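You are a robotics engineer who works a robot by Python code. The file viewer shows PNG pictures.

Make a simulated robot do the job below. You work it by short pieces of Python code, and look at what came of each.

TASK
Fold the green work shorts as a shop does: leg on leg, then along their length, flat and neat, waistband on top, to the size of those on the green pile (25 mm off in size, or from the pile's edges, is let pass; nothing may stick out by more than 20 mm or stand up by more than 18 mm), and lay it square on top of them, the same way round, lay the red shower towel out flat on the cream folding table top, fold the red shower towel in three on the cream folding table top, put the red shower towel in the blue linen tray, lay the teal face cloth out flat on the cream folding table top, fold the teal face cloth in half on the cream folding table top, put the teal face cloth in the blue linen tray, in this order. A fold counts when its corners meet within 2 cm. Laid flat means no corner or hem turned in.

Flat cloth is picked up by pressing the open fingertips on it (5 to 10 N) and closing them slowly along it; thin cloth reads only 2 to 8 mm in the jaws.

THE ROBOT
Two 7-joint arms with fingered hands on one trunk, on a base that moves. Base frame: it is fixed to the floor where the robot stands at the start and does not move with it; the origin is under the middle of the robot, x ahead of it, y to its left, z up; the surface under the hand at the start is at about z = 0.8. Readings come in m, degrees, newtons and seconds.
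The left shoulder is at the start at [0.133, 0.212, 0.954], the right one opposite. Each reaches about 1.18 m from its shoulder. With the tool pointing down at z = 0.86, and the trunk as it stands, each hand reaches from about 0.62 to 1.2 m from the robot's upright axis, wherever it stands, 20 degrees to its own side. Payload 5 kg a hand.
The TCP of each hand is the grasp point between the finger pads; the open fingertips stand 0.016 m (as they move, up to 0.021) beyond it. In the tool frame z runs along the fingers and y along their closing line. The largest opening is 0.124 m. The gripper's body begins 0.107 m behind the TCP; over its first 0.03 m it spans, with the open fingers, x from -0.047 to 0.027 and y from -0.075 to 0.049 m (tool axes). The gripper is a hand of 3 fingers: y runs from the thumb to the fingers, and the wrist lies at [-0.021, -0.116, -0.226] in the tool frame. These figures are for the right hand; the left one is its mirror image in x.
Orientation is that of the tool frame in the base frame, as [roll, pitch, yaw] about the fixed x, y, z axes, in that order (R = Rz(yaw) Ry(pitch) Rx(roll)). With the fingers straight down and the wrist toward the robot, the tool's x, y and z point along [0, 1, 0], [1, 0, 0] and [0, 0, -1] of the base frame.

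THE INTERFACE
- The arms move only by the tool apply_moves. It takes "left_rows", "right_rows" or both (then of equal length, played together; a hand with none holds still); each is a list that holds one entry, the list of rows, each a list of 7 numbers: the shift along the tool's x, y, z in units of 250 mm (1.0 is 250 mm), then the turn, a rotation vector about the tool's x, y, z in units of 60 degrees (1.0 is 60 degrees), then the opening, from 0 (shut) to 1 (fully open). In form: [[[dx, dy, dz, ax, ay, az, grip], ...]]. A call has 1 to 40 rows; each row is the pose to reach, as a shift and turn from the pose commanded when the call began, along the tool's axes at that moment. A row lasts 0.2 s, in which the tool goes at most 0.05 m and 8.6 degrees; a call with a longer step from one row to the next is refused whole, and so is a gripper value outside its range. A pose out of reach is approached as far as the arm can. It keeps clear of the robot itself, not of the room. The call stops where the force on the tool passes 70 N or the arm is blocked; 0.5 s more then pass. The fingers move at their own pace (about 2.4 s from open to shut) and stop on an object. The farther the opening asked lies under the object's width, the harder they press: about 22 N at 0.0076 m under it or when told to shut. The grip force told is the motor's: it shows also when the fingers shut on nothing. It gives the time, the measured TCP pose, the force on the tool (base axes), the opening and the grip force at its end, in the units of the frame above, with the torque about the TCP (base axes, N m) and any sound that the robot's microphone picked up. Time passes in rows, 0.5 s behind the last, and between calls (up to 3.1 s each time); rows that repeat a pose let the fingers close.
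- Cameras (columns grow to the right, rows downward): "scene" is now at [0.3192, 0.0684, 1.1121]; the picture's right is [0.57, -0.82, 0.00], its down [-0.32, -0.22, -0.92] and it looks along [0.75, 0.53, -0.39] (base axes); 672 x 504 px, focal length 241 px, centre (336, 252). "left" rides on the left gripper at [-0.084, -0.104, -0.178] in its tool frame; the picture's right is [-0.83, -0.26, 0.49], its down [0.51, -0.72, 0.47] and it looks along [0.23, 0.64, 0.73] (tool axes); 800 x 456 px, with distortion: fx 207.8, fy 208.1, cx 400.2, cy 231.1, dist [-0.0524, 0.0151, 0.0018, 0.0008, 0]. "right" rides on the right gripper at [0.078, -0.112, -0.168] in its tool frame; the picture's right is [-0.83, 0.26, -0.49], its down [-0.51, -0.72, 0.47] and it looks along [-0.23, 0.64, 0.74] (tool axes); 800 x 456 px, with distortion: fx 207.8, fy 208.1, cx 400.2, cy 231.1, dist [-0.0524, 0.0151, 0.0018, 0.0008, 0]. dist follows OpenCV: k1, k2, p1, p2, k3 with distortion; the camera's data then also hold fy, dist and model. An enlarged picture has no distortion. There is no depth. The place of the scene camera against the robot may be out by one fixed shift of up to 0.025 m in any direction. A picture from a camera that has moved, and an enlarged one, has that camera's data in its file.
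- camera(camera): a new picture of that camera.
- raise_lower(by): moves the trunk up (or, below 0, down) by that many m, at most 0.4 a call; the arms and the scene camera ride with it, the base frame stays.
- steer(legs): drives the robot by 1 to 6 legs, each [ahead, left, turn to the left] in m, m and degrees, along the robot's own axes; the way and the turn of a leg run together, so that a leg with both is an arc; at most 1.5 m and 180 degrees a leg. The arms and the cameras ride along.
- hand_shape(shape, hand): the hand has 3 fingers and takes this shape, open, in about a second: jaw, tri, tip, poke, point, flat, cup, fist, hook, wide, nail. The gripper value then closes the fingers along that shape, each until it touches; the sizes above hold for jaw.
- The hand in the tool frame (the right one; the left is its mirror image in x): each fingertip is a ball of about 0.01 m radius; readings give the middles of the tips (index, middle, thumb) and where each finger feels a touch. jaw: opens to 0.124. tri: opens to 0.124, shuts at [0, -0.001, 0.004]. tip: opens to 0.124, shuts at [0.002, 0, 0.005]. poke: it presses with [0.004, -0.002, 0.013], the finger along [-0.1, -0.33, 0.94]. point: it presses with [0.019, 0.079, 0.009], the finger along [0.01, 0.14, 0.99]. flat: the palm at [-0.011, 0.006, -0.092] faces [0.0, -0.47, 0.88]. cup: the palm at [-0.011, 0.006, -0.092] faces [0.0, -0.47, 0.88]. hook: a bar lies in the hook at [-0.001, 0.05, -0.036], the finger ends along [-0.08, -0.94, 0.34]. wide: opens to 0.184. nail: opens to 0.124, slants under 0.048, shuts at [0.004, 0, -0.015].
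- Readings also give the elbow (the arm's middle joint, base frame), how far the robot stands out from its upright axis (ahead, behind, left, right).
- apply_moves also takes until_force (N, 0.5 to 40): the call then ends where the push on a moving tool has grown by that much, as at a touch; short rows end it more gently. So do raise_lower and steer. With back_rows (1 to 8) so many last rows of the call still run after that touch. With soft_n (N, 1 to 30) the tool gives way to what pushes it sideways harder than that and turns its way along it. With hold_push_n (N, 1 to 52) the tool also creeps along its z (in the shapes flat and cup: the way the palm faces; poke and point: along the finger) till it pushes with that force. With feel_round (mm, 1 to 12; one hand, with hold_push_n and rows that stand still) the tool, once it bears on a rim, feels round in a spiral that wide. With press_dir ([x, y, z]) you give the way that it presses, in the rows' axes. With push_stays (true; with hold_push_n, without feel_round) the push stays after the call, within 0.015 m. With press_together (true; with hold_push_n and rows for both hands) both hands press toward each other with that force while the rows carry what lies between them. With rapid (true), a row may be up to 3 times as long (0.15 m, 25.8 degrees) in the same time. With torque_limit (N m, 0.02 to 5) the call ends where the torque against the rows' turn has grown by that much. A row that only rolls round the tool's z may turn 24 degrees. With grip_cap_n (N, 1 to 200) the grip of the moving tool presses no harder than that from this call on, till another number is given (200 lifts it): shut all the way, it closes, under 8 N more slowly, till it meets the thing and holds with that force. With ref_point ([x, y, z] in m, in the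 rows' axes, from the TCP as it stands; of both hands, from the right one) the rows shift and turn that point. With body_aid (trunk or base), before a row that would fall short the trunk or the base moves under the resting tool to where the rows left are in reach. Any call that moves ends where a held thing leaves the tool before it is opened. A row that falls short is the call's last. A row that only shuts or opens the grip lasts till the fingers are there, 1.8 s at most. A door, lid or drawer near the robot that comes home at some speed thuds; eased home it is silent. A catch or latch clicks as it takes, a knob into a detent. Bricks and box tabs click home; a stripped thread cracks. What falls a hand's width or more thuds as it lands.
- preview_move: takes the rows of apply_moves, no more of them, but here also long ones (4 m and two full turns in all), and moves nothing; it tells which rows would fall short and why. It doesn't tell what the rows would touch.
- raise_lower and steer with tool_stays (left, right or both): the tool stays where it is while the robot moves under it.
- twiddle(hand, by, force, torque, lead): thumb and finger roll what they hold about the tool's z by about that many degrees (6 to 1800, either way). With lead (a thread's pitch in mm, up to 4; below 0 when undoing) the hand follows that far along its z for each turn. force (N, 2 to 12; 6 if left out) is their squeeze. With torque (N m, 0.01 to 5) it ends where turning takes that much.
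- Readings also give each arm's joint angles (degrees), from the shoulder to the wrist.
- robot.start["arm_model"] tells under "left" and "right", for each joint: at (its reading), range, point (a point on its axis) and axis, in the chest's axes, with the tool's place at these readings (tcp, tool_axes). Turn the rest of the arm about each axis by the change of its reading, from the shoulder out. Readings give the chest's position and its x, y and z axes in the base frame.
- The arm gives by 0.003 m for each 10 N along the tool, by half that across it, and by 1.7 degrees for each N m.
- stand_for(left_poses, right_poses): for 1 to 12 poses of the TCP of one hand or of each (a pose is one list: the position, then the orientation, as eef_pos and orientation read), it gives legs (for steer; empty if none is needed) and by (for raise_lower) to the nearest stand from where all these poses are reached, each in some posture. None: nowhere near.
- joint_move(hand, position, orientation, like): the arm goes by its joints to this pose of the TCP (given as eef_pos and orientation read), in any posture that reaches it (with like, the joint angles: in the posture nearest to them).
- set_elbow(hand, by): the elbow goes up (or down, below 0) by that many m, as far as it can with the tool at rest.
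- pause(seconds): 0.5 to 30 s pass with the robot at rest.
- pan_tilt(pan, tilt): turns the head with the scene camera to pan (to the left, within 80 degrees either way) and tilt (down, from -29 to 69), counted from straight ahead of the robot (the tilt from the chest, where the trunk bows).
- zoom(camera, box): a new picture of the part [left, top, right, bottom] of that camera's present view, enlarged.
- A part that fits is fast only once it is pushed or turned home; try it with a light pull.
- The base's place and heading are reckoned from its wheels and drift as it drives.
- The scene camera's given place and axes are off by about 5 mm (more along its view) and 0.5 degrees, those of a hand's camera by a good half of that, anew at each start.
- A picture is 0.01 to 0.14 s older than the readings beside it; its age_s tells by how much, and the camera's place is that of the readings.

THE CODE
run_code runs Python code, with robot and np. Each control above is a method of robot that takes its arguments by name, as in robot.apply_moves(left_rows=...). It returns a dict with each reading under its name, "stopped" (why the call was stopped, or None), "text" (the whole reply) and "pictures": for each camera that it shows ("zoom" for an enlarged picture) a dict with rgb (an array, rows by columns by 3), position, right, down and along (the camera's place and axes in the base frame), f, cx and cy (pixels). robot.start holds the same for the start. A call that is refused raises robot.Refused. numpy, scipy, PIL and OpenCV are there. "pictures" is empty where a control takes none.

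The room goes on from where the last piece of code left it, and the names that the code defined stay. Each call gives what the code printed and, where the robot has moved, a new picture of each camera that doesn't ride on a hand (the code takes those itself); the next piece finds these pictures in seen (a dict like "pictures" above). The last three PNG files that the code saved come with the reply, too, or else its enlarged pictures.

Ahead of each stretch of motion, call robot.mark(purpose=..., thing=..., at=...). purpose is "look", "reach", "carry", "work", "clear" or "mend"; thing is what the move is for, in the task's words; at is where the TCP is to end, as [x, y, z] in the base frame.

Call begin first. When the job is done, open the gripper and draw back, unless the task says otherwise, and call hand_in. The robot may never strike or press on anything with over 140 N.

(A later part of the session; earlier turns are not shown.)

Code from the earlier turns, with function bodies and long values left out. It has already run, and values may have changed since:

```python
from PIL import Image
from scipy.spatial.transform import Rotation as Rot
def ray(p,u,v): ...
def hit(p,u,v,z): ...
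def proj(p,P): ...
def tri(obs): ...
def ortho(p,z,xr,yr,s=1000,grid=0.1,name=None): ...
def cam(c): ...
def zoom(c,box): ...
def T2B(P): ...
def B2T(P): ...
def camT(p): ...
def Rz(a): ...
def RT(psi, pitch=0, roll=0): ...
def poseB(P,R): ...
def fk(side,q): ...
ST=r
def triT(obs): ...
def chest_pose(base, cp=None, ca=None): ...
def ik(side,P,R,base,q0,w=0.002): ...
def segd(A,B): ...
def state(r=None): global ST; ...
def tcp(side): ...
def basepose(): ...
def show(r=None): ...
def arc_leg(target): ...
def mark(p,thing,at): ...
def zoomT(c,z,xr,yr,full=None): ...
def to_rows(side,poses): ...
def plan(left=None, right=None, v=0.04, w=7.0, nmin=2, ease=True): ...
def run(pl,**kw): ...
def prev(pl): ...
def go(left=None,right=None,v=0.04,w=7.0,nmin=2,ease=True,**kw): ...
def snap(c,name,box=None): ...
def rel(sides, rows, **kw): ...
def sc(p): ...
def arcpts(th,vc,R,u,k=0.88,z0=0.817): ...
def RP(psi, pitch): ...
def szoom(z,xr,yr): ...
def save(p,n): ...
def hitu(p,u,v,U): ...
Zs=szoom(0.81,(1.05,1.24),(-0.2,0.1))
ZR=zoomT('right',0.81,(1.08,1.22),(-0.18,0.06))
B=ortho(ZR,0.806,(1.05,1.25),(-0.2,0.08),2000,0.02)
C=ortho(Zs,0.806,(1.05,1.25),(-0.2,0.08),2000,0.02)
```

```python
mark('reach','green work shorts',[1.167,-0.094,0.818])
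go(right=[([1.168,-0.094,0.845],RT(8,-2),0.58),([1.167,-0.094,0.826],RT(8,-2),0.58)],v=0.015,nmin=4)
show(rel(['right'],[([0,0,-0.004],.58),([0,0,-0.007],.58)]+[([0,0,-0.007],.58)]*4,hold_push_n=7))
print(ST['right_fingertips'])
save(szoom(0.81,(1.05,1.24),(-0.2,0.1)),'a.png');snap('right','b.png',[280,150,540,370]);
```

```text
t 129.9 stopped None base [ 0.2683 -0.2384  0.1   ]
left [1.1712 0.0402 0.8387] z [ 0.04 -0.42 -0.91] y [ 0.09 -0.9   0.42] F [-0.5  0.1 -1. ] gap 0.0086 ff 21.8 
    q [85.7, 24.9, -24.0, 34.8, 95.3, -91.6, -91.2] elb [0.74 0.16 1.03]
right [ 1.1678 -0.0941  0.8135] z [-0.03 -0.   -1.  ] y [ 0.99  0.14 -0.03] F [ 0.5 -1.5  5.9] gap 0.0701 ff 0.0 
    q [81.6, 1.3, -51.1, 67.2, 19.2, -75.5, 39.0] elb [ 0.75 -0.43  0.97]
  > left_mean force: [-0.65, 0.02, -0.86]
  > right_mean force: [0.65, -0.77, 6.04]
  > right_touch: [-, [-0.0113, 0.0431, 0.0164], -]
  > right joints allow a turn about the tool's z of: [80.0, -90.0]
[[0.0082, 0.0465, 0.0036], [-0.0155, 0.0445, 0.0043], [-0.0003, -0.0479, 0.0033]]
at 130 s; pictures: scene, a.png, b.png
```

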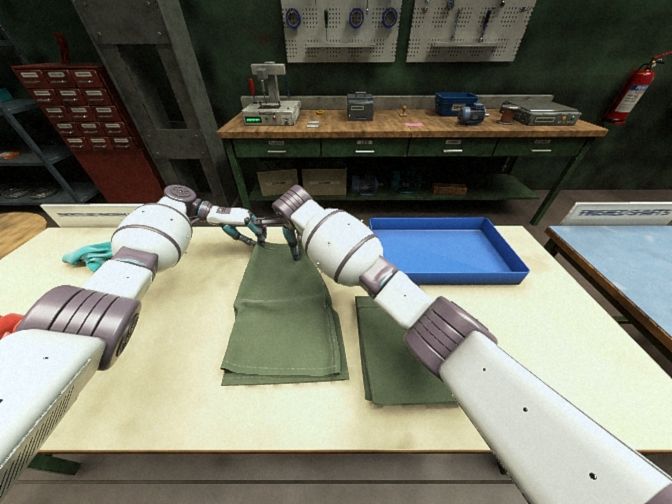

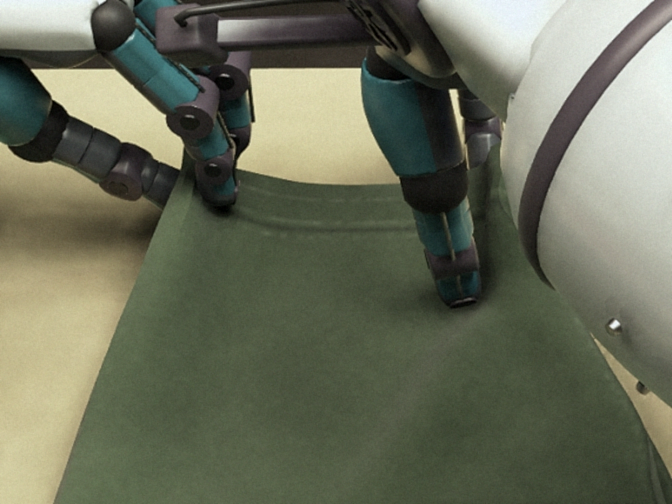

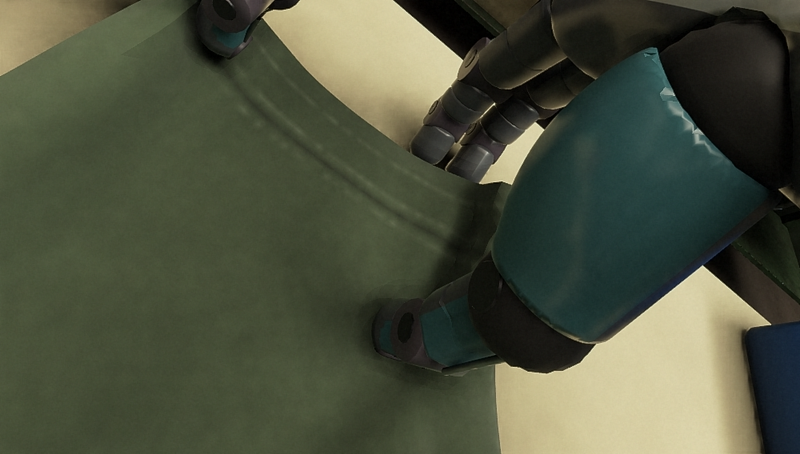

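```python
mark('work','green work shorts',[1.13,-0.099,0.815])
P0,R0=tcp('right');Tb=P0+R0@np.array([0,-0.047,0.004])
def pinchpose(k):
    R=Rot.from_rotvec(R0[:,0]*np.radians(6*k)).as_matrix()@R0
    half=0.012+(0.047-0.012)*(1-k)
    return (Tb-0.003*k*R0[:,1]-R@np.array([0,-half,0.004]),R,0.58*(1-k))
print(pinchpose(1))
show(run({'right':[pinchpose(k) for k in list(np.linspace(0,1,17)[1:])+[1,1]]},hold_push_n=7))
print(ST['right_fingertips'])
save(szoom(0.81,(1.05,1.24),(-0.2,0.1)),'a.png');snap('right','b.png',[240,130,540,370]);
```

```text
(array([ 1.1305, -0.0993,  0.8135]), array([[-0.1392,  0.9808, -0.1363],
       [ 0.9903,  0.1381, -0.0174],
       [ 0.0017, -0.1374, -0.9905]]), 0.0)
t 133.9 stopped None base [ 0.2683 -0.2384  0.1   ]
left [1.1715 0.0401 0.8386] z [ 0.04 -0.42 -0.91] y [ 0.09 -0.9   0.42] F [-1.4 -1.6 -1. ] gap 0.0066 ff 22.0 
    q [85.7, 24.8, -24.0, 34.8, 95.3, -91.6, -91.3] elb [0.74 0.16 1.03]
right [ 1.132  -0.098   0.8148] z [-0.13 -0.01 -0.99] y [ 0.98  0.14 -0.13] F [6.3 2.4 7.5] gap 0.0152 ff 21.7 
    q [80.4, 2.0, -49.9, 70.9, 22.2, -82.3, 38.7] elb [ 0.74 -0.44  0.96]
  > left_mean force: [-0.58, -2.07, -1.0]
  > right_mean force: [4.62, 4.94, 6.79]
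  > right_touch: [[0.0127, 0.0178, 0.0167], -, -]
  > right joints allow a turn about the tool's z of: [80.0, -90.0]
[[0.0082, 0.0182, 0.0055], [-0.015, 0.0157, 0.0048], [0.0023, -0.0067, 0.0004]]
at 134 s; pictures: scene, a.png, b.png
```

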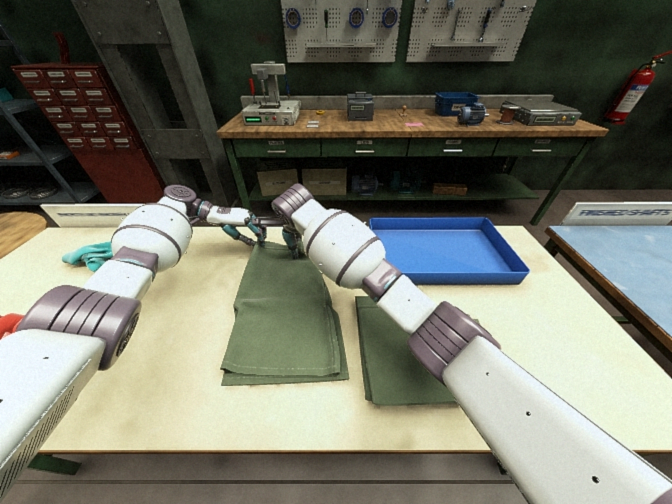

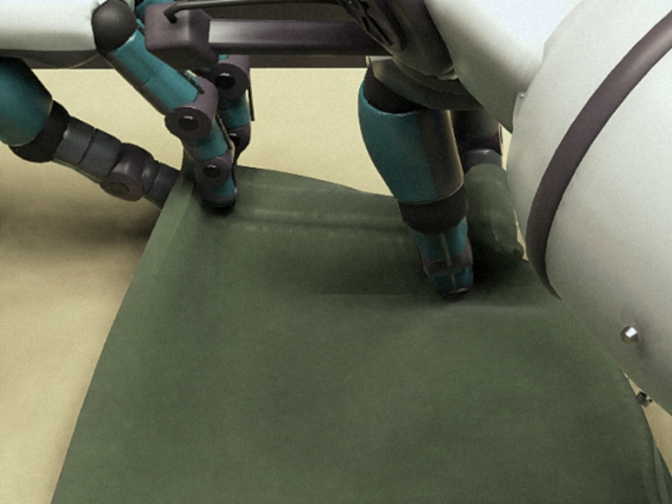

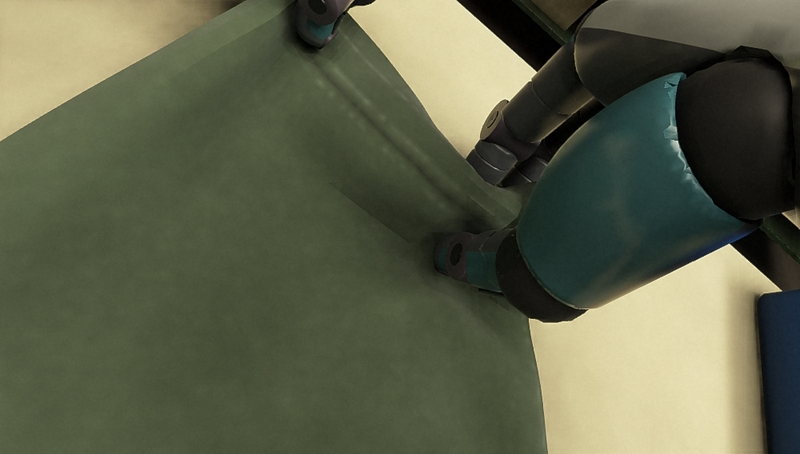

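```python
mark('carry','green work shorts',[1.11,-0.094,0.93])
show(go(left=[([1.165,0.038,0.86],RT(-84,27),0),([1.135,0.037,0.955],RT(-84,35),0)],right=[([1.132,-0.094,0.84],RT(8,-8),0),([1.11,-0.095,0.93],RT(8,-4),0)],v=0.02,w=4))
save(szoom(0.87,(0.95,1.24),(-0.25,0.12)),'a.png');snap('right','b.png');snap('left','c.png')
```

```text
t 136.0 stopped None base [ 0.2683 -0.2384  0.1   ]
left [1.1358 0.0367 0.9542] z [ 0.07 -0.56 -0.82] y [ 0.09 -0.82  0.57] F [-1.  -0.1 -1.5] gap 0.0065 ff 22.1 
    q [79.5, 30.1, -17.1, 55.1, 104.5, -92.5, -76.6] elb [0.7  0.21 1.  ]
right [ 1.1087 -0.0957  0.9264] z [-0.07 -0.02 -1.  ] y [ 0.99  0.14 -0.08] F [ 0.  -0.2 -0.8] gap 0.0124 ff 21.7 
    q [84.1, 3.0, -48.5, 81.8, 22.3, -92.9, 40.7] elb [ 0.76 -0.45  0.99]
  > left joints allow a turn about the tool's z of: [40.0, -250.0]
  > right joints allow a turn about the tool's z of: [50.0, -120.0]
at 136 s; pictures: scene, a.png, b.png, c.png
```

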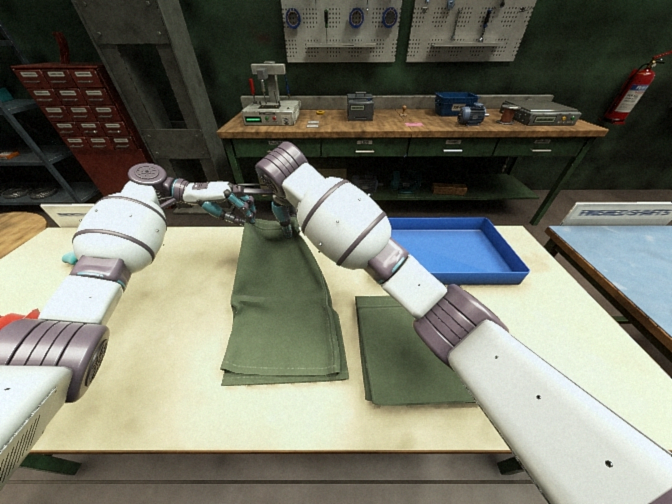

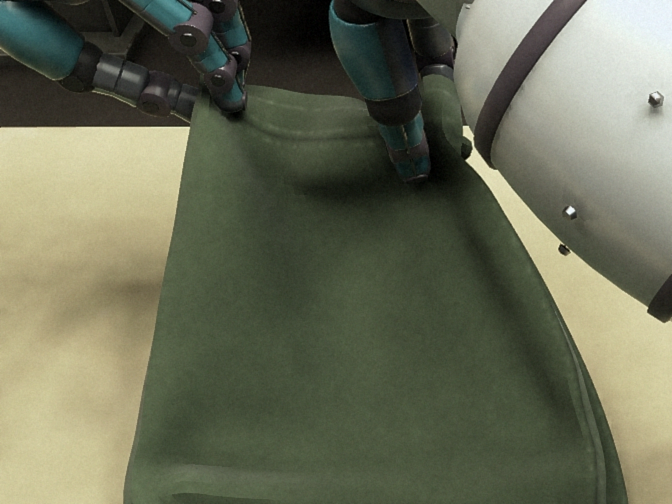

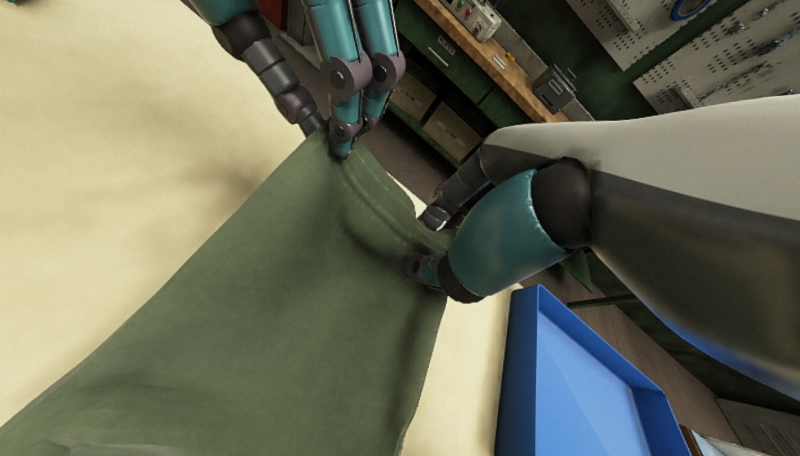

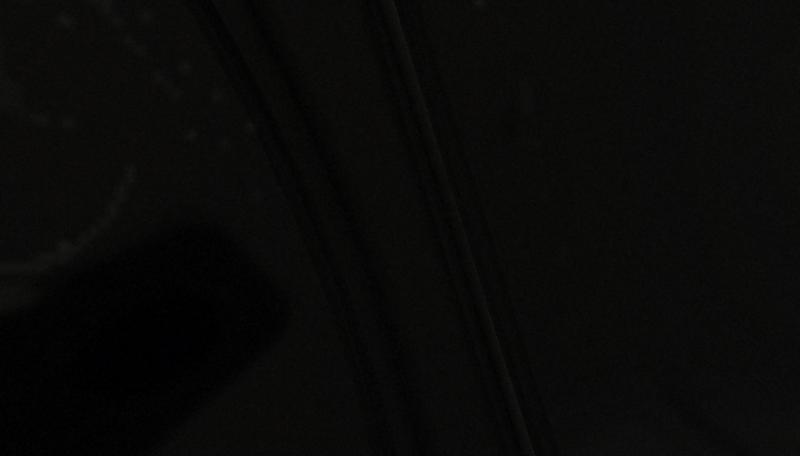

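```python
def RY(phi): return Rot.from_euler('y',-phi,degrees=True).as_matrix()
ql0=np.array(ST['left_joint angles']);qr0=np.array(ST['right_joint angles'])
for base in [(0.05,-0.30,0),(0.05,-0.40,0)]:
    print(base);ql=ql0;qr=qr0
    for (u,z,phl,pl_,phr) in [(0.93,1.30,45,50,40),(0.80,1.20,45,50,35),(0.68,1.10,45,45,25),(0.75,1.03,30,40,15),(0.86,0.95,10,35,0),(0.925,0.86,0,30,0)]:
        ql,e1,a1,P1=ik('left',[u,-0.315,z],RY(phl)@RT(-84,pl_),base,ql,0.01);qr,e2,a2,P2=ik('right',[u-0.01,-0.447,z-0.03],RY(phr)@RT(8,0),base,qr,0.01)
        print('  ',ql.round(),round(e1,3),round(a1),qr.round(),round(e2,3),round(a2),P1[3].round(2),P2[3].round(2),'sep',round(segd(P1[3:7],P2[3:7]),3))
base=basepose();ql=ql0;qr=qr0
for (u,z,phl,pl_,phr) in [(1.1,1.05,15,40,10),(1.05,1.15,30,45,25),(1.0,1.25,45,50,40)]:
    ql,e1,a1,P1=ik('left',[u,0.035,z],RY(phl)@RT(-84,pl_),base,ql,0.01);qr,e2,a2,P2=ik('right',[u-0.01,-0.097,z-0.03],RY(phr)@RT(8,0),base,qr,0.01)
    print('  ',ql.round(),round(e1,3),round(a1),qr.round(),round(e2,3),round(a2),P1[3].round(2),P2[3].round(2),'sep',round(segd(P1[3:7],P2[3:7]),3))
```

```text
(0.05, -0.3, 0)
   [ 90.  12. -14.  76. 102. -74. -88.] 0.0 0 [ 89.  30. -31. 111.  20. -78.  30.] 0.0 0 [0.56 0.   1.05] [ 0.51 -0.73  1.05] sep 0.389
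   [ 71.  16. -12. 102. 100. -69. -82.] 0.0 0 [ 75.  36. -29. 131.  19. -87.  37.] 0.0 0 [0.47 0.04 0.92] [ 0.44 -0.78  0.99] sep 0.387
   [ 53.  21. -12. 123.  92. -65. -77.] 0.0 0 [ 71.  47. -37. 142.  27. -93.  50.] 0.011 3 [0.35 0.07 0.84] [ 0.38 -0.85  1.  ] sep 0.369
   [ 57.  20. -16. 110.  89. -67. -70.] 0.0 0 [ 70.  44. -40. 130.  28. -88.  47.] 0.0 0 [0.37 0.07 0.85] [ 0.39 -0.83  0.98] sep 0.361
   [ 68.  16. -20.  84.  89. -73. -65.] 0.0 0 [ 75.  35. -42. 104.  37. -85.  36.] 0.0 0 [0.45 0.03 0.9 ] [ 0.44 -0.77  0.98] sep 0.35
   [ 75.  12. -24.  60.  88. -76. -71.] 0.0 0 [ 74.  31. -45.  90.  33. -73.  31.] 0.0 0 [ 0.49 -0.01  0.94] [ 0.45 -0.73  0.96] sep 0.343
(0.05, -0.4, 0)
   [ 90.  18. -10.  74. 107. -80. -90.] 0.0 0 [ 92.  22. -38. 109.  13. -82.  35.] 0.0 0 [ 0.55 -0.05  1.05] [ 0.54 -0.77  1.06] sep 0.389
   [ 69.  22.  -5. 100. 107. -76. -84.] 0.0 0 [ 81.  26. -40. 128.  11. -94.  41.] 0.0 0 [ 0.45 -0.01  0.92] [ 0.49 -0.8   0.99] sep 0.387
   [ 49.  25.  -0. 121. 102. -72. -82.] 0.0 0 [  71.   28.  -42.  142.   11. -105.   46.] 0.0 0 [0.32 0.01 0.84] [ 0.44 -0.82  0.94] sep 0.373
   [ 54.  25.  -7. 109.  98. -74. -75.] 0.0 0 [ 69.  28. -41. 128.  17. -98.  43.] 0.0 0 [0.35 0.01 0.86] [ 0.43 -0.81  0.93] sep 0.361
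   [ 66.  21. -15.  83.  94. -79. -69.] 0.0 0 [ 74.  22. -40. 102.  26. -92.  35.] 0.0 0 [ 0.43 -0.02  0.9 ] [ 0.47 -0.77  0.94] sep 0.35
   [ 75.  17. -20.  58.  91. -82. -74.] 0.0 0 [ 73.  19. -42.  88.  24. -79.  32.] 0.0 0 [ 0.49 -0.06  0.94] [ 0.47 -0.75  0.93] sep 0.343
   [ 75.  33.  -9.  71. 110. -90. -79.] 0.0 0 [ 85.   6. -49.  95.  15. -94.  44.] 0.0 0 [0.66 0.23 0.98] [ 0.76 -0.47  1.  ] sep 0.364
   [ 71.  34.  -1.  84. 115. -88. -82.] 0.0 0 [ 88.   7. -52. 109.   6. -98.  47.] 0.0 0 [0.64 0.24 0.97] [ 0.77 -0.48  1.01] sep 0.376
   [ 72.  33.   5.  92. 120. -88. -86.] 0.0 0 [  93.    8.  -54.  119.   -2. -102.   47.] 0.0 0 [0.65 0.24 0.97] [ 0.79 -0.48  1.05] sep 0.389
at 136 s; pictures: none, as the robot has not moved
```

```python
def LR(u,v,z,phl,pl_,phr,du=-0.012,dz=-0.033,dv=-0.131):
    return ([u,v,z],RY(phl)@RT(-84,pl_),0),([u+du,v+dv,z+dz],RY(phr)@RT(8,0),0)
W=[LR(1.10,0.035,1.05,15,40,10,du=-0.02,dz=-0.03),LR(1.06,0.03,1.17,32,45,26,du=-0.012),LR(1.04,0.02,1.30,45,50,40,du=0.0,dz=-0.035)]
pl=plan(left=[w[0] for w in W],right=[w[1] for w in W],v=0.028,w=5)
prev(pl)
mark('carry','green work shorts',W[-1][0][0])
show(run(pl))
snap('right','b.png');snap('left','c.png');snap('scene','a.png',[170,110,470,335]);
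```

```text
rows 15 every row is in reach
left fingertips at the last pose, as now bent (base frame): [[0.967, 0.35, 1.303], [0.983, 0.362, 1.317], [0.975, 0.371, 1.294]]
right fingertips at the last pose, as now bent (base frame): [[1.028, 0.258, 1.271], [1.038, 0.235, 1.273], [1.013, 0.242, 1.259]]
t 139.5 stopped None base [ 0.2683 -0.2384  0.1   ]
left [1.0404 0.0219 1.3006] z [ 0.51 -0.77 -0.4 ] y [-0.5  -0.63  0.59] F [-0.6  0.2 -2.1] gap 0.0065 ff 22.1 
    q [81.0, 31.8, 1.2, 86.1, 118.4, -87.3, -84.4] elb [0.69 0.23 1.02]
right [ 1.0409 -0.111   1.2647] z [ 0.64 -0.   -0.77] y [0.76 0.14 0.64] F [-0.7  0.5 -1.2] gap 0.0126 ff 21.6 
    q [99.6, 10.1, -53.2, 113.1, 5.0, -98.2, 48.4] elb [ 0.81 -0.5   1.1 ]
  > left joints allow a turn about the tool's z of: [100.0, -230.0]
  > right joints allow a turn about the tool's z of: [60.0, -240.0]
at 142 s; pictures: scene, b.png, c.png, a.png
```

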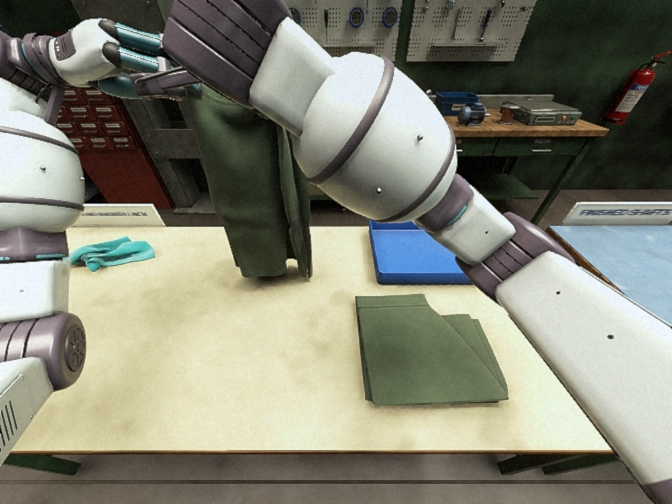

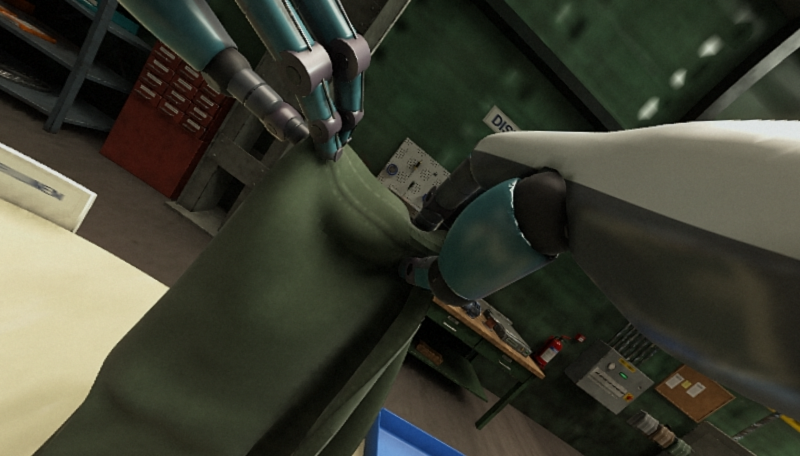

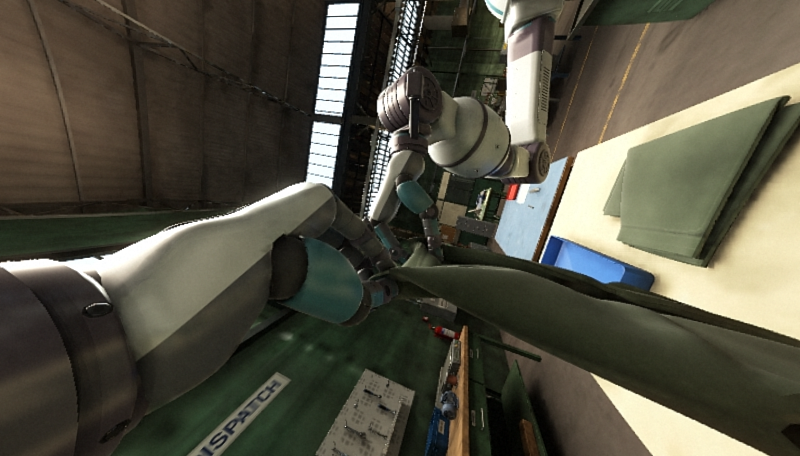

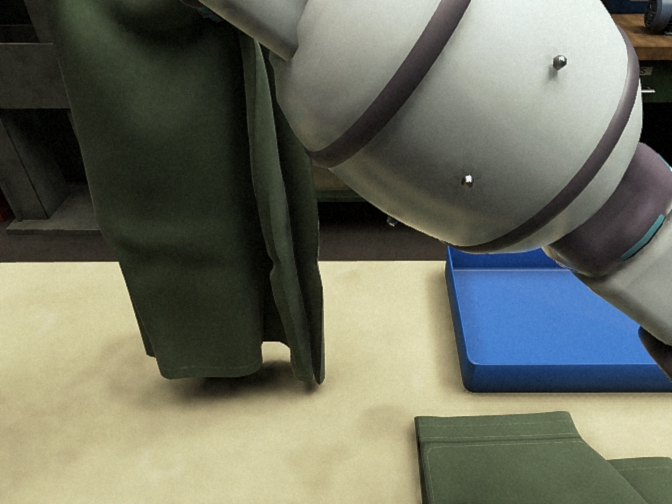

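```python
mark('carry','green work shorts',[1.04,0.015,1.33])
show(go(left=[([1.04,0.0135,1.331],None,0)],v=0.008,nmin=5))
snap('right','b.png');snap('left','c.png');snap('scene','a.png',[170,110,470,335]);
```

```text
t 143.8 stopped None base [ 0.2683 -0.2384  0.1   ]
left [1.0399 0.0127 1.3303] z [ 0.51 -0.77 -0.4 ] y [-0.5  -0.63  0.59] F [-0.5 -0.5 -3. ] gap 0.0065 ff 22.4 
    q [84.0, 31.4, 0.2, 85.9, 117.9, -86.8, -82.0] elb [0.71 0.22 1.03]
right [ 1.0412 -0.1106  1.2646] z [ 0.64  0.   -0.77] y [0.76 0.14 0.64] F [-0.4  1.  -0.2] gap 0.0126 ff 22.0 
    q [99.5, 10.1, -53.3, 113.1, 4.8, -98.0, 48.4] elb [ 0.81 -0.5   1.1 ]
  > left joints allow a turn about the tool's z of: [100.0, -230.0]
at 146 s; pictures: scene, b.png, c.png, a.png
```

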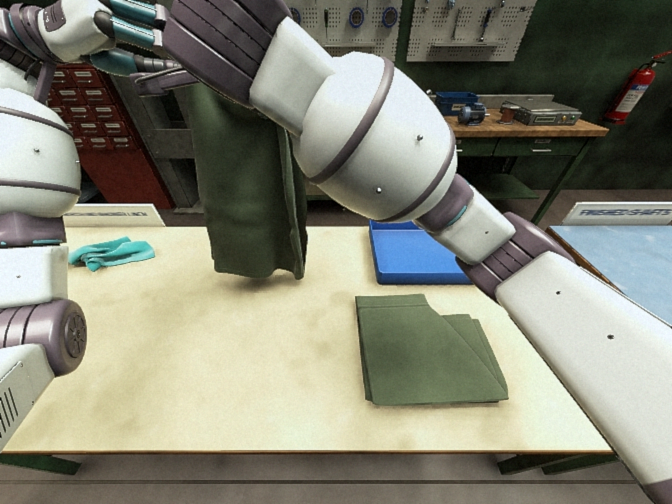

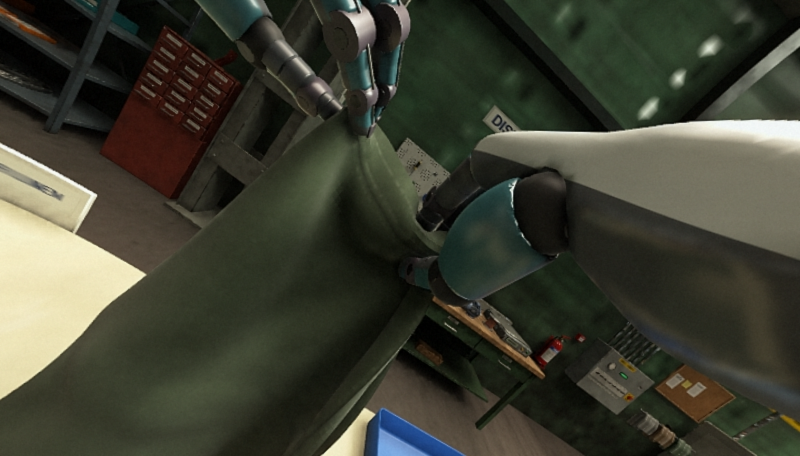

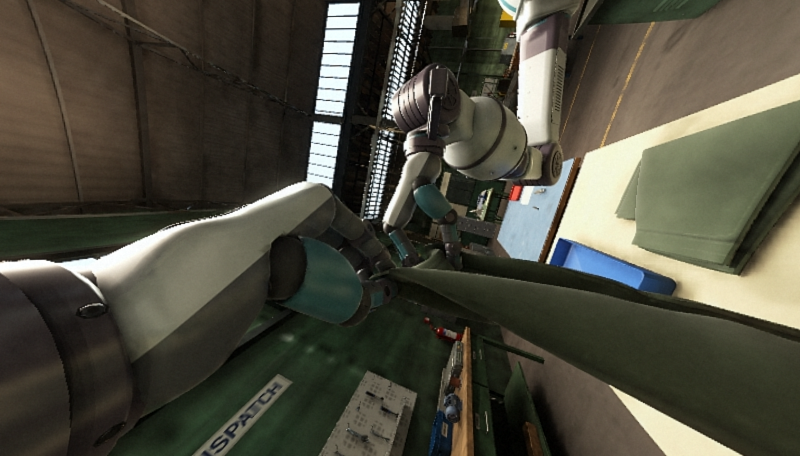

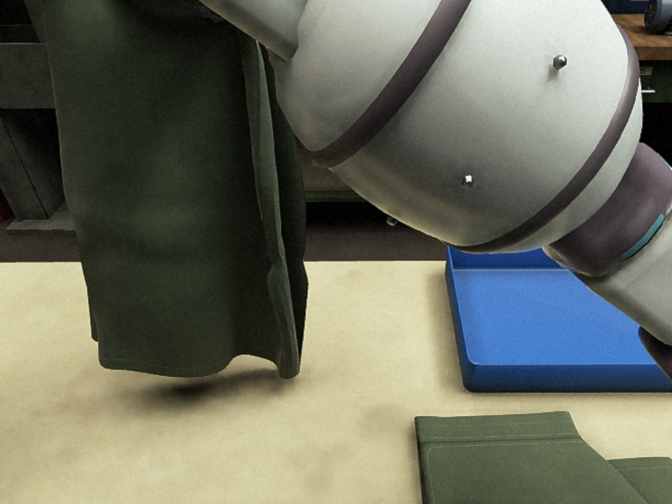

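```python
mark('carry','green work shorts',[0.85,-0.09,1.33])
show(robot.steer(legs=[[-0.19,-0.10,0.0]]))
pl=plan(left=[([0.88,-0.16,1.365],RY(45)@RT(-84,50),0),([0.945,-0.345,1.365],RY(45)@RT(-84,50),0)],right=[([0.885,-0.284,1.303],RY(36)@RT(18),0),([0.96,-0.469,1.303],RY(30)@RT(35),0)],v=0.022,w=4)
prev(pl)
mark('carry','green work shorts',[0.945,-0.345,1.365])
show(run(pl))
snap('right','b.png');snap('left','c.png');snap('scene','a.png',[220,110,480,305]);
```

```text
t 148.6 stopped None base [ 0.0827 -0.3345  0.4   ]
left [ 0.8509 -0.0841  1.3304] z [ 0.51 -0.76 -0.39] y [-0.49 -0.64  0.59] F [ 0.2 -0.2 -2.9] gap 0.0065 ff 21.8 
    q [84.0, 31.5, 0.2, 85.9, 117.9, -86.8, -82.0] elb [0.52 0.13 1.03]
right [ 0.8528 -0.2079  1.2645] z [ 0.64  0.   -0.77] y [0.76 0.14 0.64] F [-0.6  0.7 -0.3] gap 0.0126 ff 22.6 
    q [99.5, 10.1, -53.3, 113.1, 4.9, -98.0, 48.4] elb [ 0.62 -0.6   1.1 ]
rows 15 every row is in reach
left fingertips at the last pose, as now bent (base frame): [[1.0, -0.028, 1.367], [1.016, -0.015, 1.381], [1.007, -0.007, 1.358]]
right fingertips at the last pose, as now bent (base frame): [[1.064, -0.103, 1.303], [1.081, -0.119, 1.31], [1.056, -0.127, 1.299]]
t 152.8 stopped None base [ 0.0827 -0.3345  0.4   ]
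left [ 0.9444 -0.3446  1.364 ] z [ 0.51 -0.76 -0.4 ] y [-0.49 -0.64  0.59] F [-0.5 -0.1 -3. ] gap 0.0065 ff 22.3 
    q [95.2, 13.5, -15.1, 77.6, 103.2, -73.1, -82.5] elb [ 0.6  -0.02  1.08]
right [ 0.9591 -0.4688  1.3035] z [ 0.5   0.   -0.87] y [0.71 0.57 0.41] F [-0.3  1.3 -0.4] gap 0.0121 ff 21.9 
    q [101.7, 32.7, -35.7, 98.8, 50.0, -78.1, 4.1] elb [ 0.57 -0.79  1.14]
  > left joints allow a turn about the tool's z of: [110.0, -170.0]
  > right joints allow a turn about the tool's z of: [80.0, -180.0]
at 155 s; pictures: scene, b.png, c.png, a.png
```

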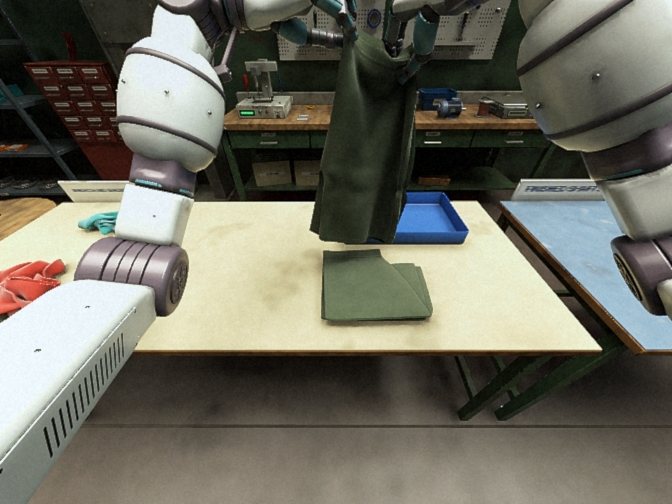

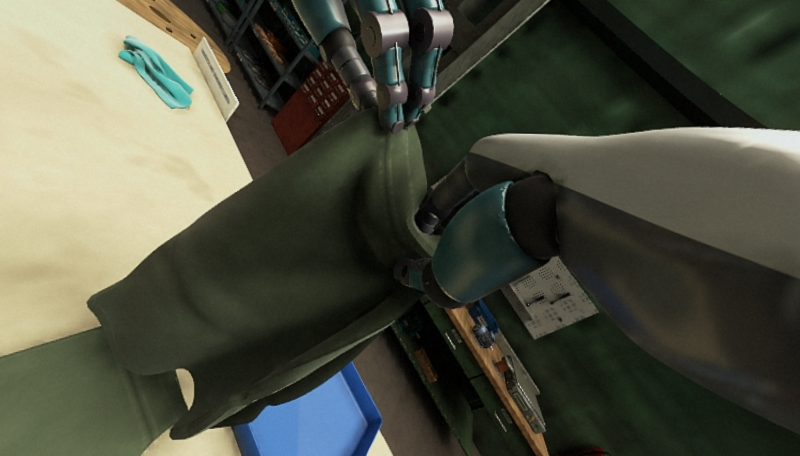

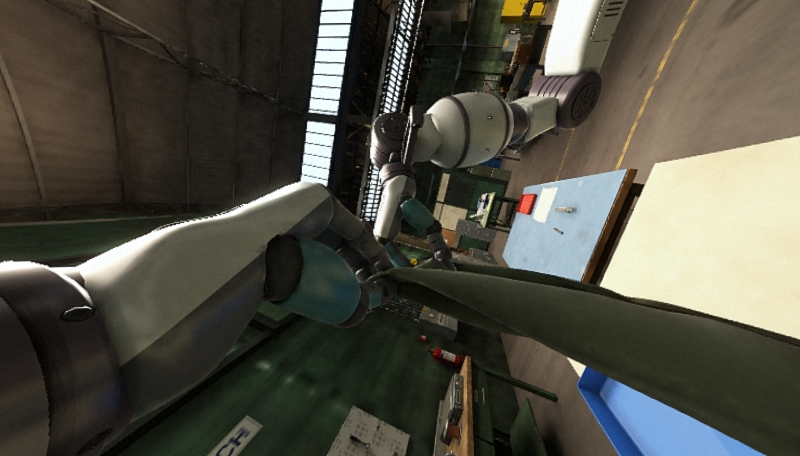

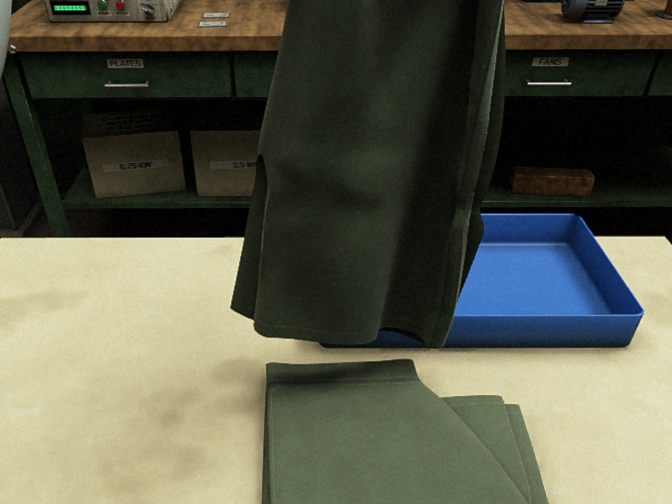

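```python
ZR=camT(zoom('right',[50,240,430,456]));save(ZR,'a.png')
Zs=sc(zoom('scene',[295,165,425,262]));save(Zs,'b.png')
print(ZR['position'],Zs['position'])
```

```text
[ 0.783  -0.4707  1.3672] [ 0.341  -0.3359  1.3652]
at 156 s; pictures: a.png, b.png
```

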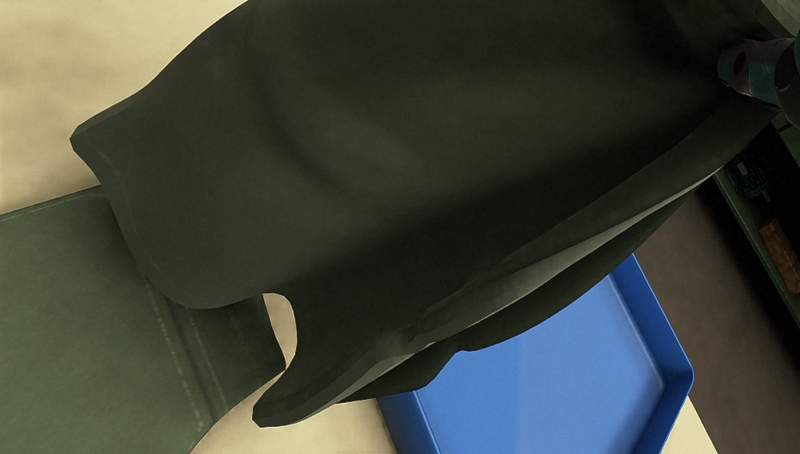

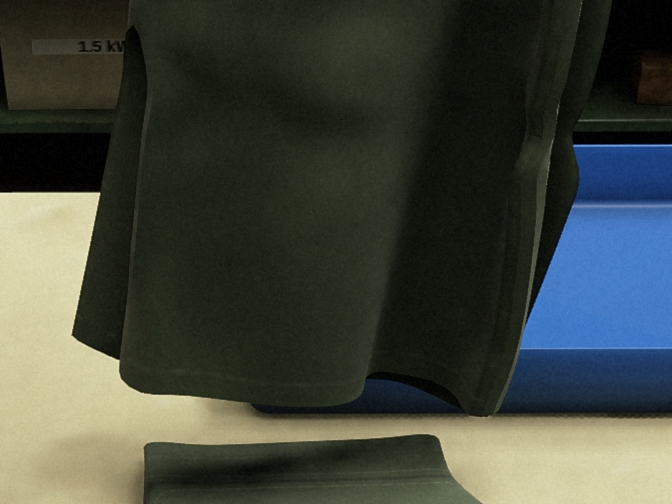

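```python
print('inner',tri([(Zs,123,382),(ZR,71,141)]))
print('outer',tri([(Zs,485,415),(ZR,255,420)]))
print('front bend',tri([(Zs,345,404),(ZR,200,308)]))
print('back bend',tri([(Zs,385,373),(ZR,285,297)]))
print('top notch',tri([(Zs,537,140),(ZR,411,340)]))
print('bottom notch',tri([(Zs,574,140),(ZR,457,352)]))
for uv in [(71,141),(100,185),(140,268),(170,298),(200,308),(235,303),(265,293),(290,302),(297,340),(280,375),(255,410),(262,426)]:
    print(uv,hit(ZR,*uv,0.885))
```

```text
inner (array([ 0.8772, -0.2895,  0.9304]), [0.0056, 0.0056])
outer (array([ 0.9227, -0.4984,  0.8726]), [0.0023, 0.0023])
front bend (array([ 0.9122, -0.414 ,  0.8888]), [0.0008, 0.0008])
back bend (array([ 0.9488, -0.4379,  0.8852]), [0.0032, 0.0032])
top notch (array([ 0.9286, -0.5012,  1.0539]), [0.0009, 0.0009])
bottom notch (array([ 0.951 , -0.5258,  1.0423]), [0.0024, 0.0024])
(71, 141) [ 0.885  -0.2772  0.885 ]
(100, 185) [ 0.8906 -0.3122  0.885 ]
(140, 268) [ 0.8958 -0.374   0.885 ]
(170, 298) [ 0.9032 -0.3998  0.885 ]
(200, 308) [ 0.913  -0.4143  0.885 ]
(235, 303) [ 0.9274 -0.422   0.885 ]
(265, 293) [ 0.9416 -0.4254  0.885 ]
(290, 302) [ 0.9515 -0.4398  0.885 ]
(297, 340) [ 0.9484 -0.4663  0.885 ]
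(280, 375) [ 0.9357 -0.4804  0.885 ]
(255, 410) [ 0.9211 -0.4903  0.885 ]
(262, 426) [ 0.9218 -0.5013  0.885 ]
at 156 s; pictures: none, as the robot has not moved
```

```python
def LR2(L,R,phl,pl_,phr,psr): return (L,RY(phl)@RT(-84,pl_),0),(R,RY(phr)@RT(psr),0)
W=[LR2([0.985,-0.44,1.345],[0.995,-0.564,1.283],45,50,30,35),
   LR2([0.93,-0.42,1.285],[0.94,-0.546,1.232],45,50,30,32),
   LR2([0.83,-0.365,1.235],[0.84,-0.495,1.192],48,50,32,25),
   LR2([0.72,-0.33,1.175],[0.735,-0.461,1.141],52,50,36,20),
   LR2([0.64,-0.32,1.115],[0.66,-0.451,1.085],55,50,40,18),
   LR2([0.58,-0.32,1.06],[0.603,-0.451,1.033],58,50,45,18)]
ql=np.array(ST['left_joint angles']);qr=np.array(ST['right_joint angles'])
for w in W:
    ql,e1,a1,P1=ik('left',w[0][0],w[0][1],basepose(),ql,0.01);qr,e2,a2,P2=ik('right',w[1][0],w[1][1],basepose(),qr,0.01)
    print('  ',ql.round(),round(e1,3),round(a1),qr.round(),round(e2,3),round(a2),P1[3].round(2),P2[3].round(2),round(np.linalg.norm(np.subtract(w[0][0],w[1][0])),3))
pl=plan(left=[w[0] for w in W],right=[w[1] for w in W],v=0.02,w=4)
prev(pl);
```

```text
[ 98.   6. -19.  68. 100. -69. -89.] 0.0 0 [ 99.  38. -32.  92.  56. -73.  -7.] 0.0 0 [ 0.62 -0.08  1.1 ] [ 0.54 -0.82  1.13] 0.139
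   [ 88.  10. -19.  83.  99. -67. -85.] 0.0 0 [ 91.  42. -31. 105.  51. -73.   3.] 0.0 0 [ 0.58 -0.05  1.02] [ 0.5  -0.85  1.09] 0.137
   [ 74.  17. -15. 103. 100. -67. -81.] 0.0 0 [ 81.  42. -29. 125.  38. -80.  22.] 0.0 0 [0.51 0.01 0.94] [ 0.47 -0.85  1.04] 0.137
   [ 59.  21. -10. 121. 101. -66. -83.] 0.0 0 [ 72.  44. -32. 142.  25. -85.  36.] 0.003 1 [0.42 0.05 0.87] [ 0.43 -0.86  1.  ] 0.136
   [ 45.  23.  -6. 131. 101. -65. -89.] 0.0 0 [111.  61. -82. 142.  31. -70.  65.] 0.057 14 [0.32 0.06 0.82] [ 0.42 -0.95  1.21] 0.136
   [ 32.  22.  -4. 137. 101. -65. -99.] 0.0 0 [ 110.   59. -130.  142.  -58.  -82.  105.] 0.08 22 [0.22 0.06 0.79] [ 0.43 -0.94  1.17] 0.136
rows 33 right hand would fall short: row 24, 25, 26, 27, 28, 29, 30, 31, 32, 33 (row 24: joint 4 at its end (1 is at the shoulder); short by 0.01 m and 0.0 degrees; no clear posture reaches the last pose from here; it does with the base -0.141 m ahead and 0.141 to the left; with body_aid the robot looks for a place from which the rows are in reach)
left fingertips at the last pose, as now bent (base frame): [[0.648, -0.126, 1.06], [0.661, -0.115, 1.078], [0.657, -0.104, 1.055]]
right fingertips at the last pose, as now bent (base frame): [[0.728, -0.211, 1.038], [0.739, -0.232, 1.043], [0.715, -0.228, 1.026]]
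at 156 s; pictures: scene
```

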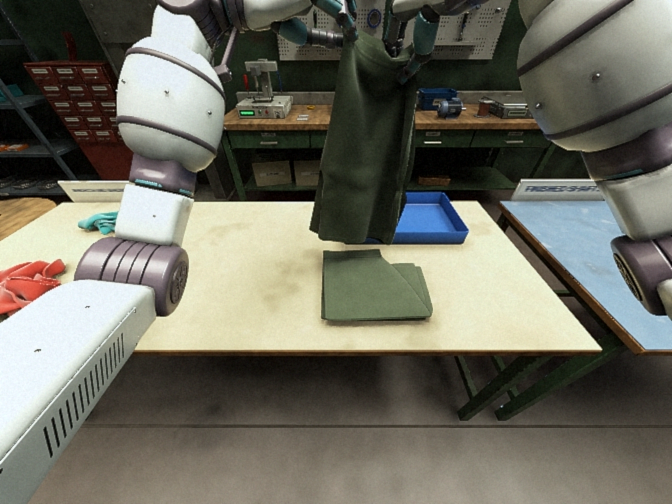

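```python
pl=plan(left=[w[0] for w in W[:3]],right=[w[1] for w in W[:3]],v=0.016,w=4)
mark('work','green work shorts',W[2][0][0])
show(run(pl))
snap('right','a.png');snap('left','b.png');snap('scene','c.png',[250,170,480,342]);
```

```text
t 160.6 stopped None base [ 0.0827 -0.3345  0.4   ]
left [ 0.8303 -0.3653  1.2361] z [ 0.53 -0.76 -0.37] y [-0.52 -0.64  0.56] F [-0.4  0.1 -2.2] gap 0.0066 ff 21.8 
    q [76.1, 21.9, -19.7, 103.5, 104.1, -61.5, -81.8] elb [0.52 0.04 0.96]
right [ 0.8406 -0.4967  1.1921] z [ 0.53 -0.   -0.85] y [0.77 0.43 0.47] F [-0.1  0.6 -0.3] gap 0.0121 ff 22.5 
    q [82.8, 43.4, -31.0, 124.8, 39.3, -78.9, 22.4] elb [ 0.47 -0.86  1.05]
  > left joints allow a turn about the tool's z of: [140.0, -170.0]
  > right joints allow a turn about the tool's z of: [60.0, -210.0]
at 161 s; pictures: scene, a.png, b.png, c.png
```

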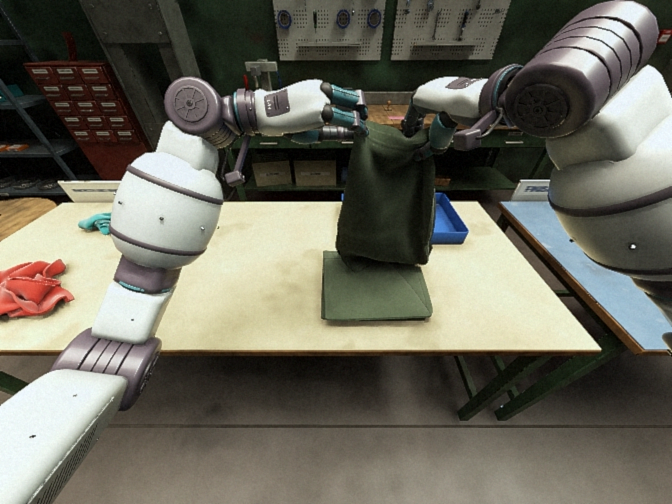

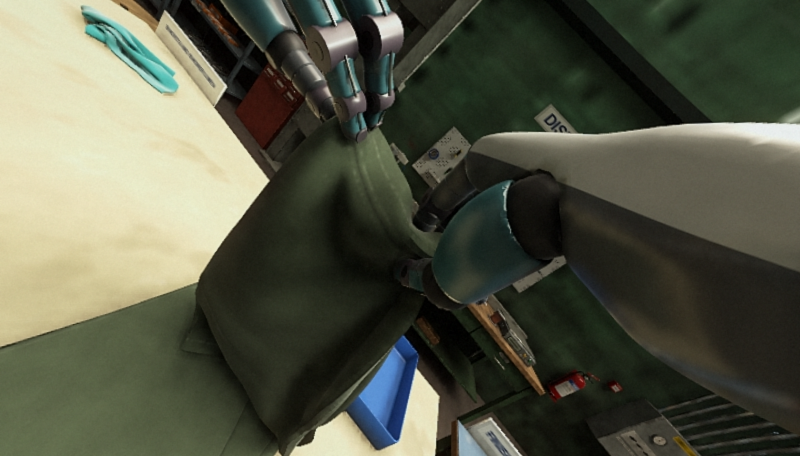

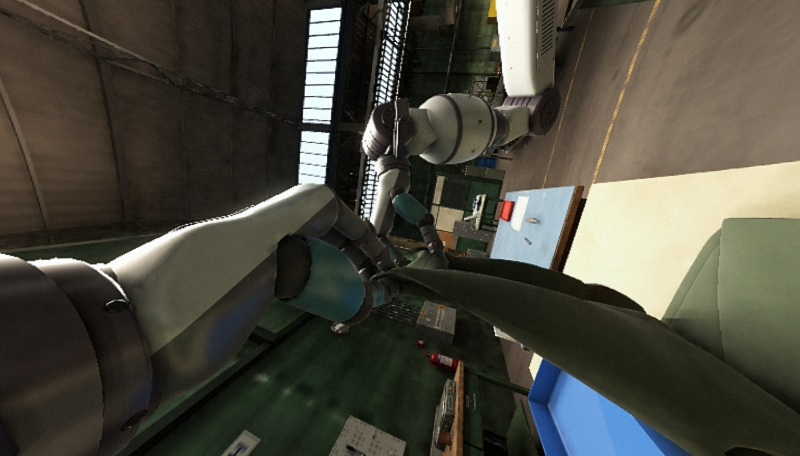

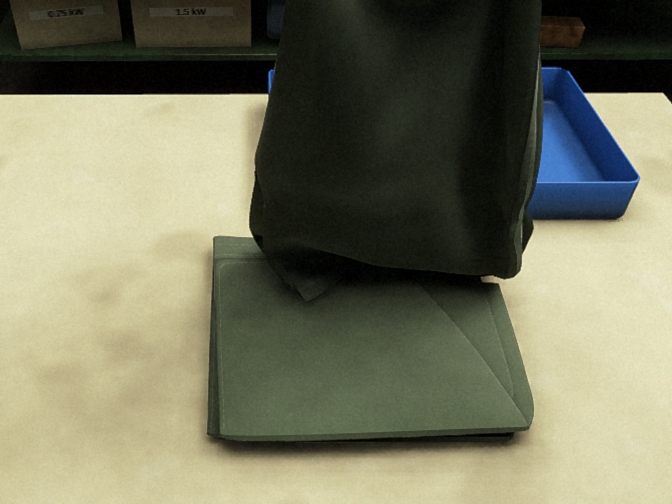

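```python
W2=[LR2([0.92,-0.40,1.34],[0.93,-0.527,1.288],45,50,30,25),
    LR2([1.00,-0.44,1.378],[1.005,-0.566,1.322],45,50,30,22)]
mark('mend','green work shorts',[1.11,-0.44,1.378])
show(go(left=[w[0] for w in W2],right=[w[1] for w in W2],v=0.022,w=4))
show(robot.steer(legs=[[0.11,0.0,0.0]]))
snap('right','a.png');snap('scene','c.png',[250,150,480,322]);
```

```text
t 164.5 stopped None base [ 0.0827 -0.3345  0.4   ]
left [ 0.9989 -0.44    1.378 ] z [ 0.51 -0.76 -0.4 ] y [-0.5  -0.64  0.59] F [-0.5  0.3 -2.5] gap 0.0066 ff 21.8 
    q [103.2, 7.7, -23.6, 63.2, 105.4, -67.1, -89.9] elb [ 0.63 -0.07  1.14]
right [ 1.0046 -0.5662  1.3221] z [ 0.51 -0.   -0.86] y [0.8  0.38 0.47] F [-0.3  0.6 -0.9] gap 0.0121 ff 21.6 
    q [101.6, 35.5, -31.8, 92.1, 46.6, -75.8, 6.8] elb [ 0.55 -0.81  1.15]
  > left joints allow a turn about the tool's z of: [100.0, -200.0]
  > right joints allow a turn about the tool's z of: [80.0, -170.0]
t 166.7 stopped None base [ 0.1921 -0.3373 -0.1   ]
left [ 1.1077 -0.4405  1.3785] z [ 0.51 -0.77 -0.4 ] y [-0.5  -0.64  0.59] F [-0.3  0.2 -2.5] gap 0.0066 ff 21.9 
    q [103.2, 7.6, -23.6, 63.1, 105.4, -67.2, -90.0] elb [ 0.74 -0.07  1.14]
right [ 1.1128 -0.5662  1.3224] z [ 0.51 -0.   -0.86] y [0.8  0.38 0.47] F [-0.3  0.5 -0.8] gap 0.0121 ff 22.2 
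    q [101.6, 35.5, -31.8, 92.1, 46.6, -75.8, 6.8] elb [ 0.66 -0.81  1.15]
at 168 s; pictures: scene, a.png, c.png
```

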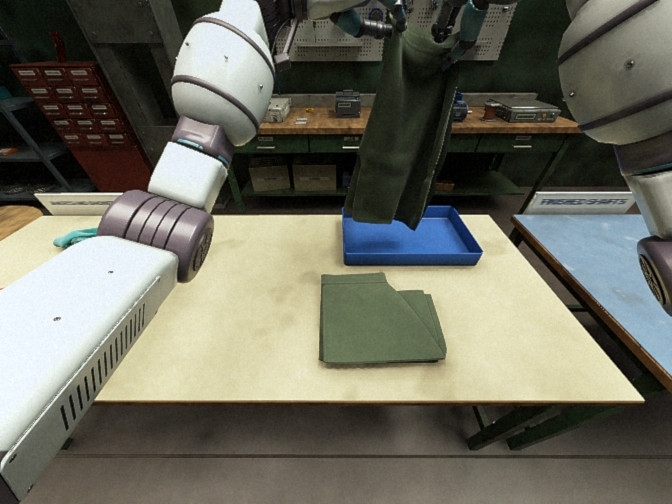

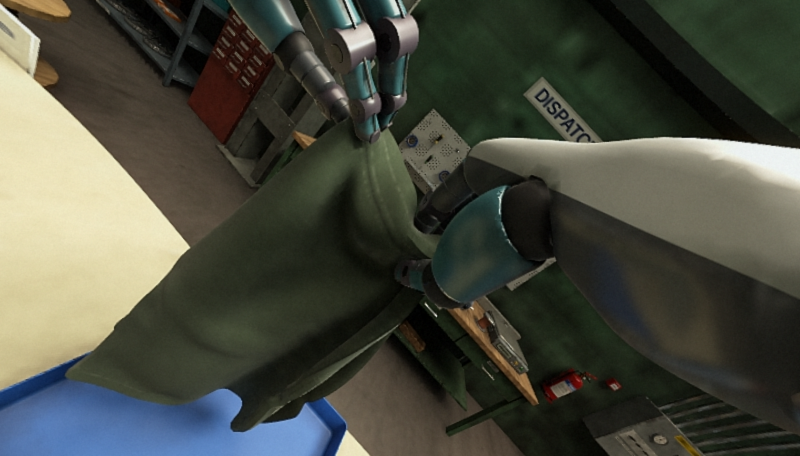

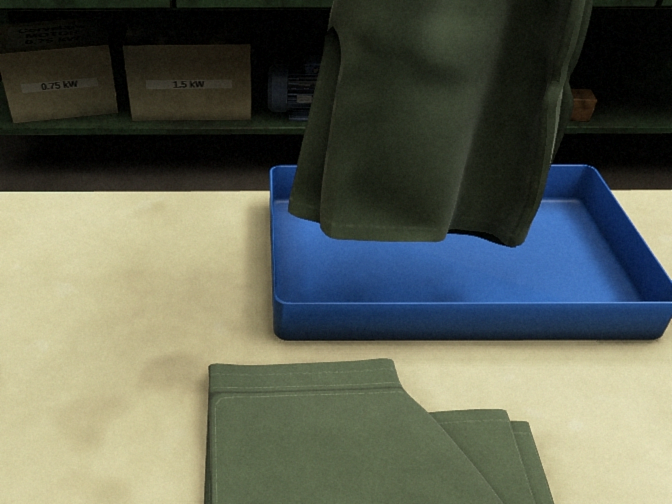

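```python
Zs=sc(zoom('scene',[250,150,480,322]));RR=camT(cam('right'))
print('inner',tri([(Zs,323,232),(RR,67,377)]));print('outer',tri([(Zs,515,246),(RR,234,429)]))
print('rim near-left',hit(Zs,277,301,0.86),'base near-left',hit(Zs,279,339,0.80),'rim far left',hit(Zs,272,166,0.86))
for z in(0.85,0.86,0.87): print(z,hit(Zs,400,302,z))
print('pile FL',hit(Zs,210,365,0.822),'FR',hit(Zs,393,359,0.826),'hem',hit(Zs,508,410,0.82))
```

```text
inner (array([ 1.0428, -0.4036,  0.9291]), [0.0052, 0.0052])
outer (array([ 1.1234, -0.619 ,  0.8594]), [0.0292, 0.0292])
rim near-left [ 1.0079 -0.361   0.86  ] base near-left [ 1.0101 -0.3648  0.8   ] rim far left [ 1.2815 -0.3606  0.86  ]
0.85 [ 1.0178 -0.4956  0.85  ]
0.86 [ 1.0067 -0.4925  0.86  ]
0.87 [ 0.9957 -0.4894  0.87  ]
pile FL [ 0.9498 -0.2905  0.822 ] FR [ 0.9553 -0.4821  0.826 ] hem [ 0.8926 -0.5872  0.82  ]
at 173 s; pictures: 277_zoom.png
```

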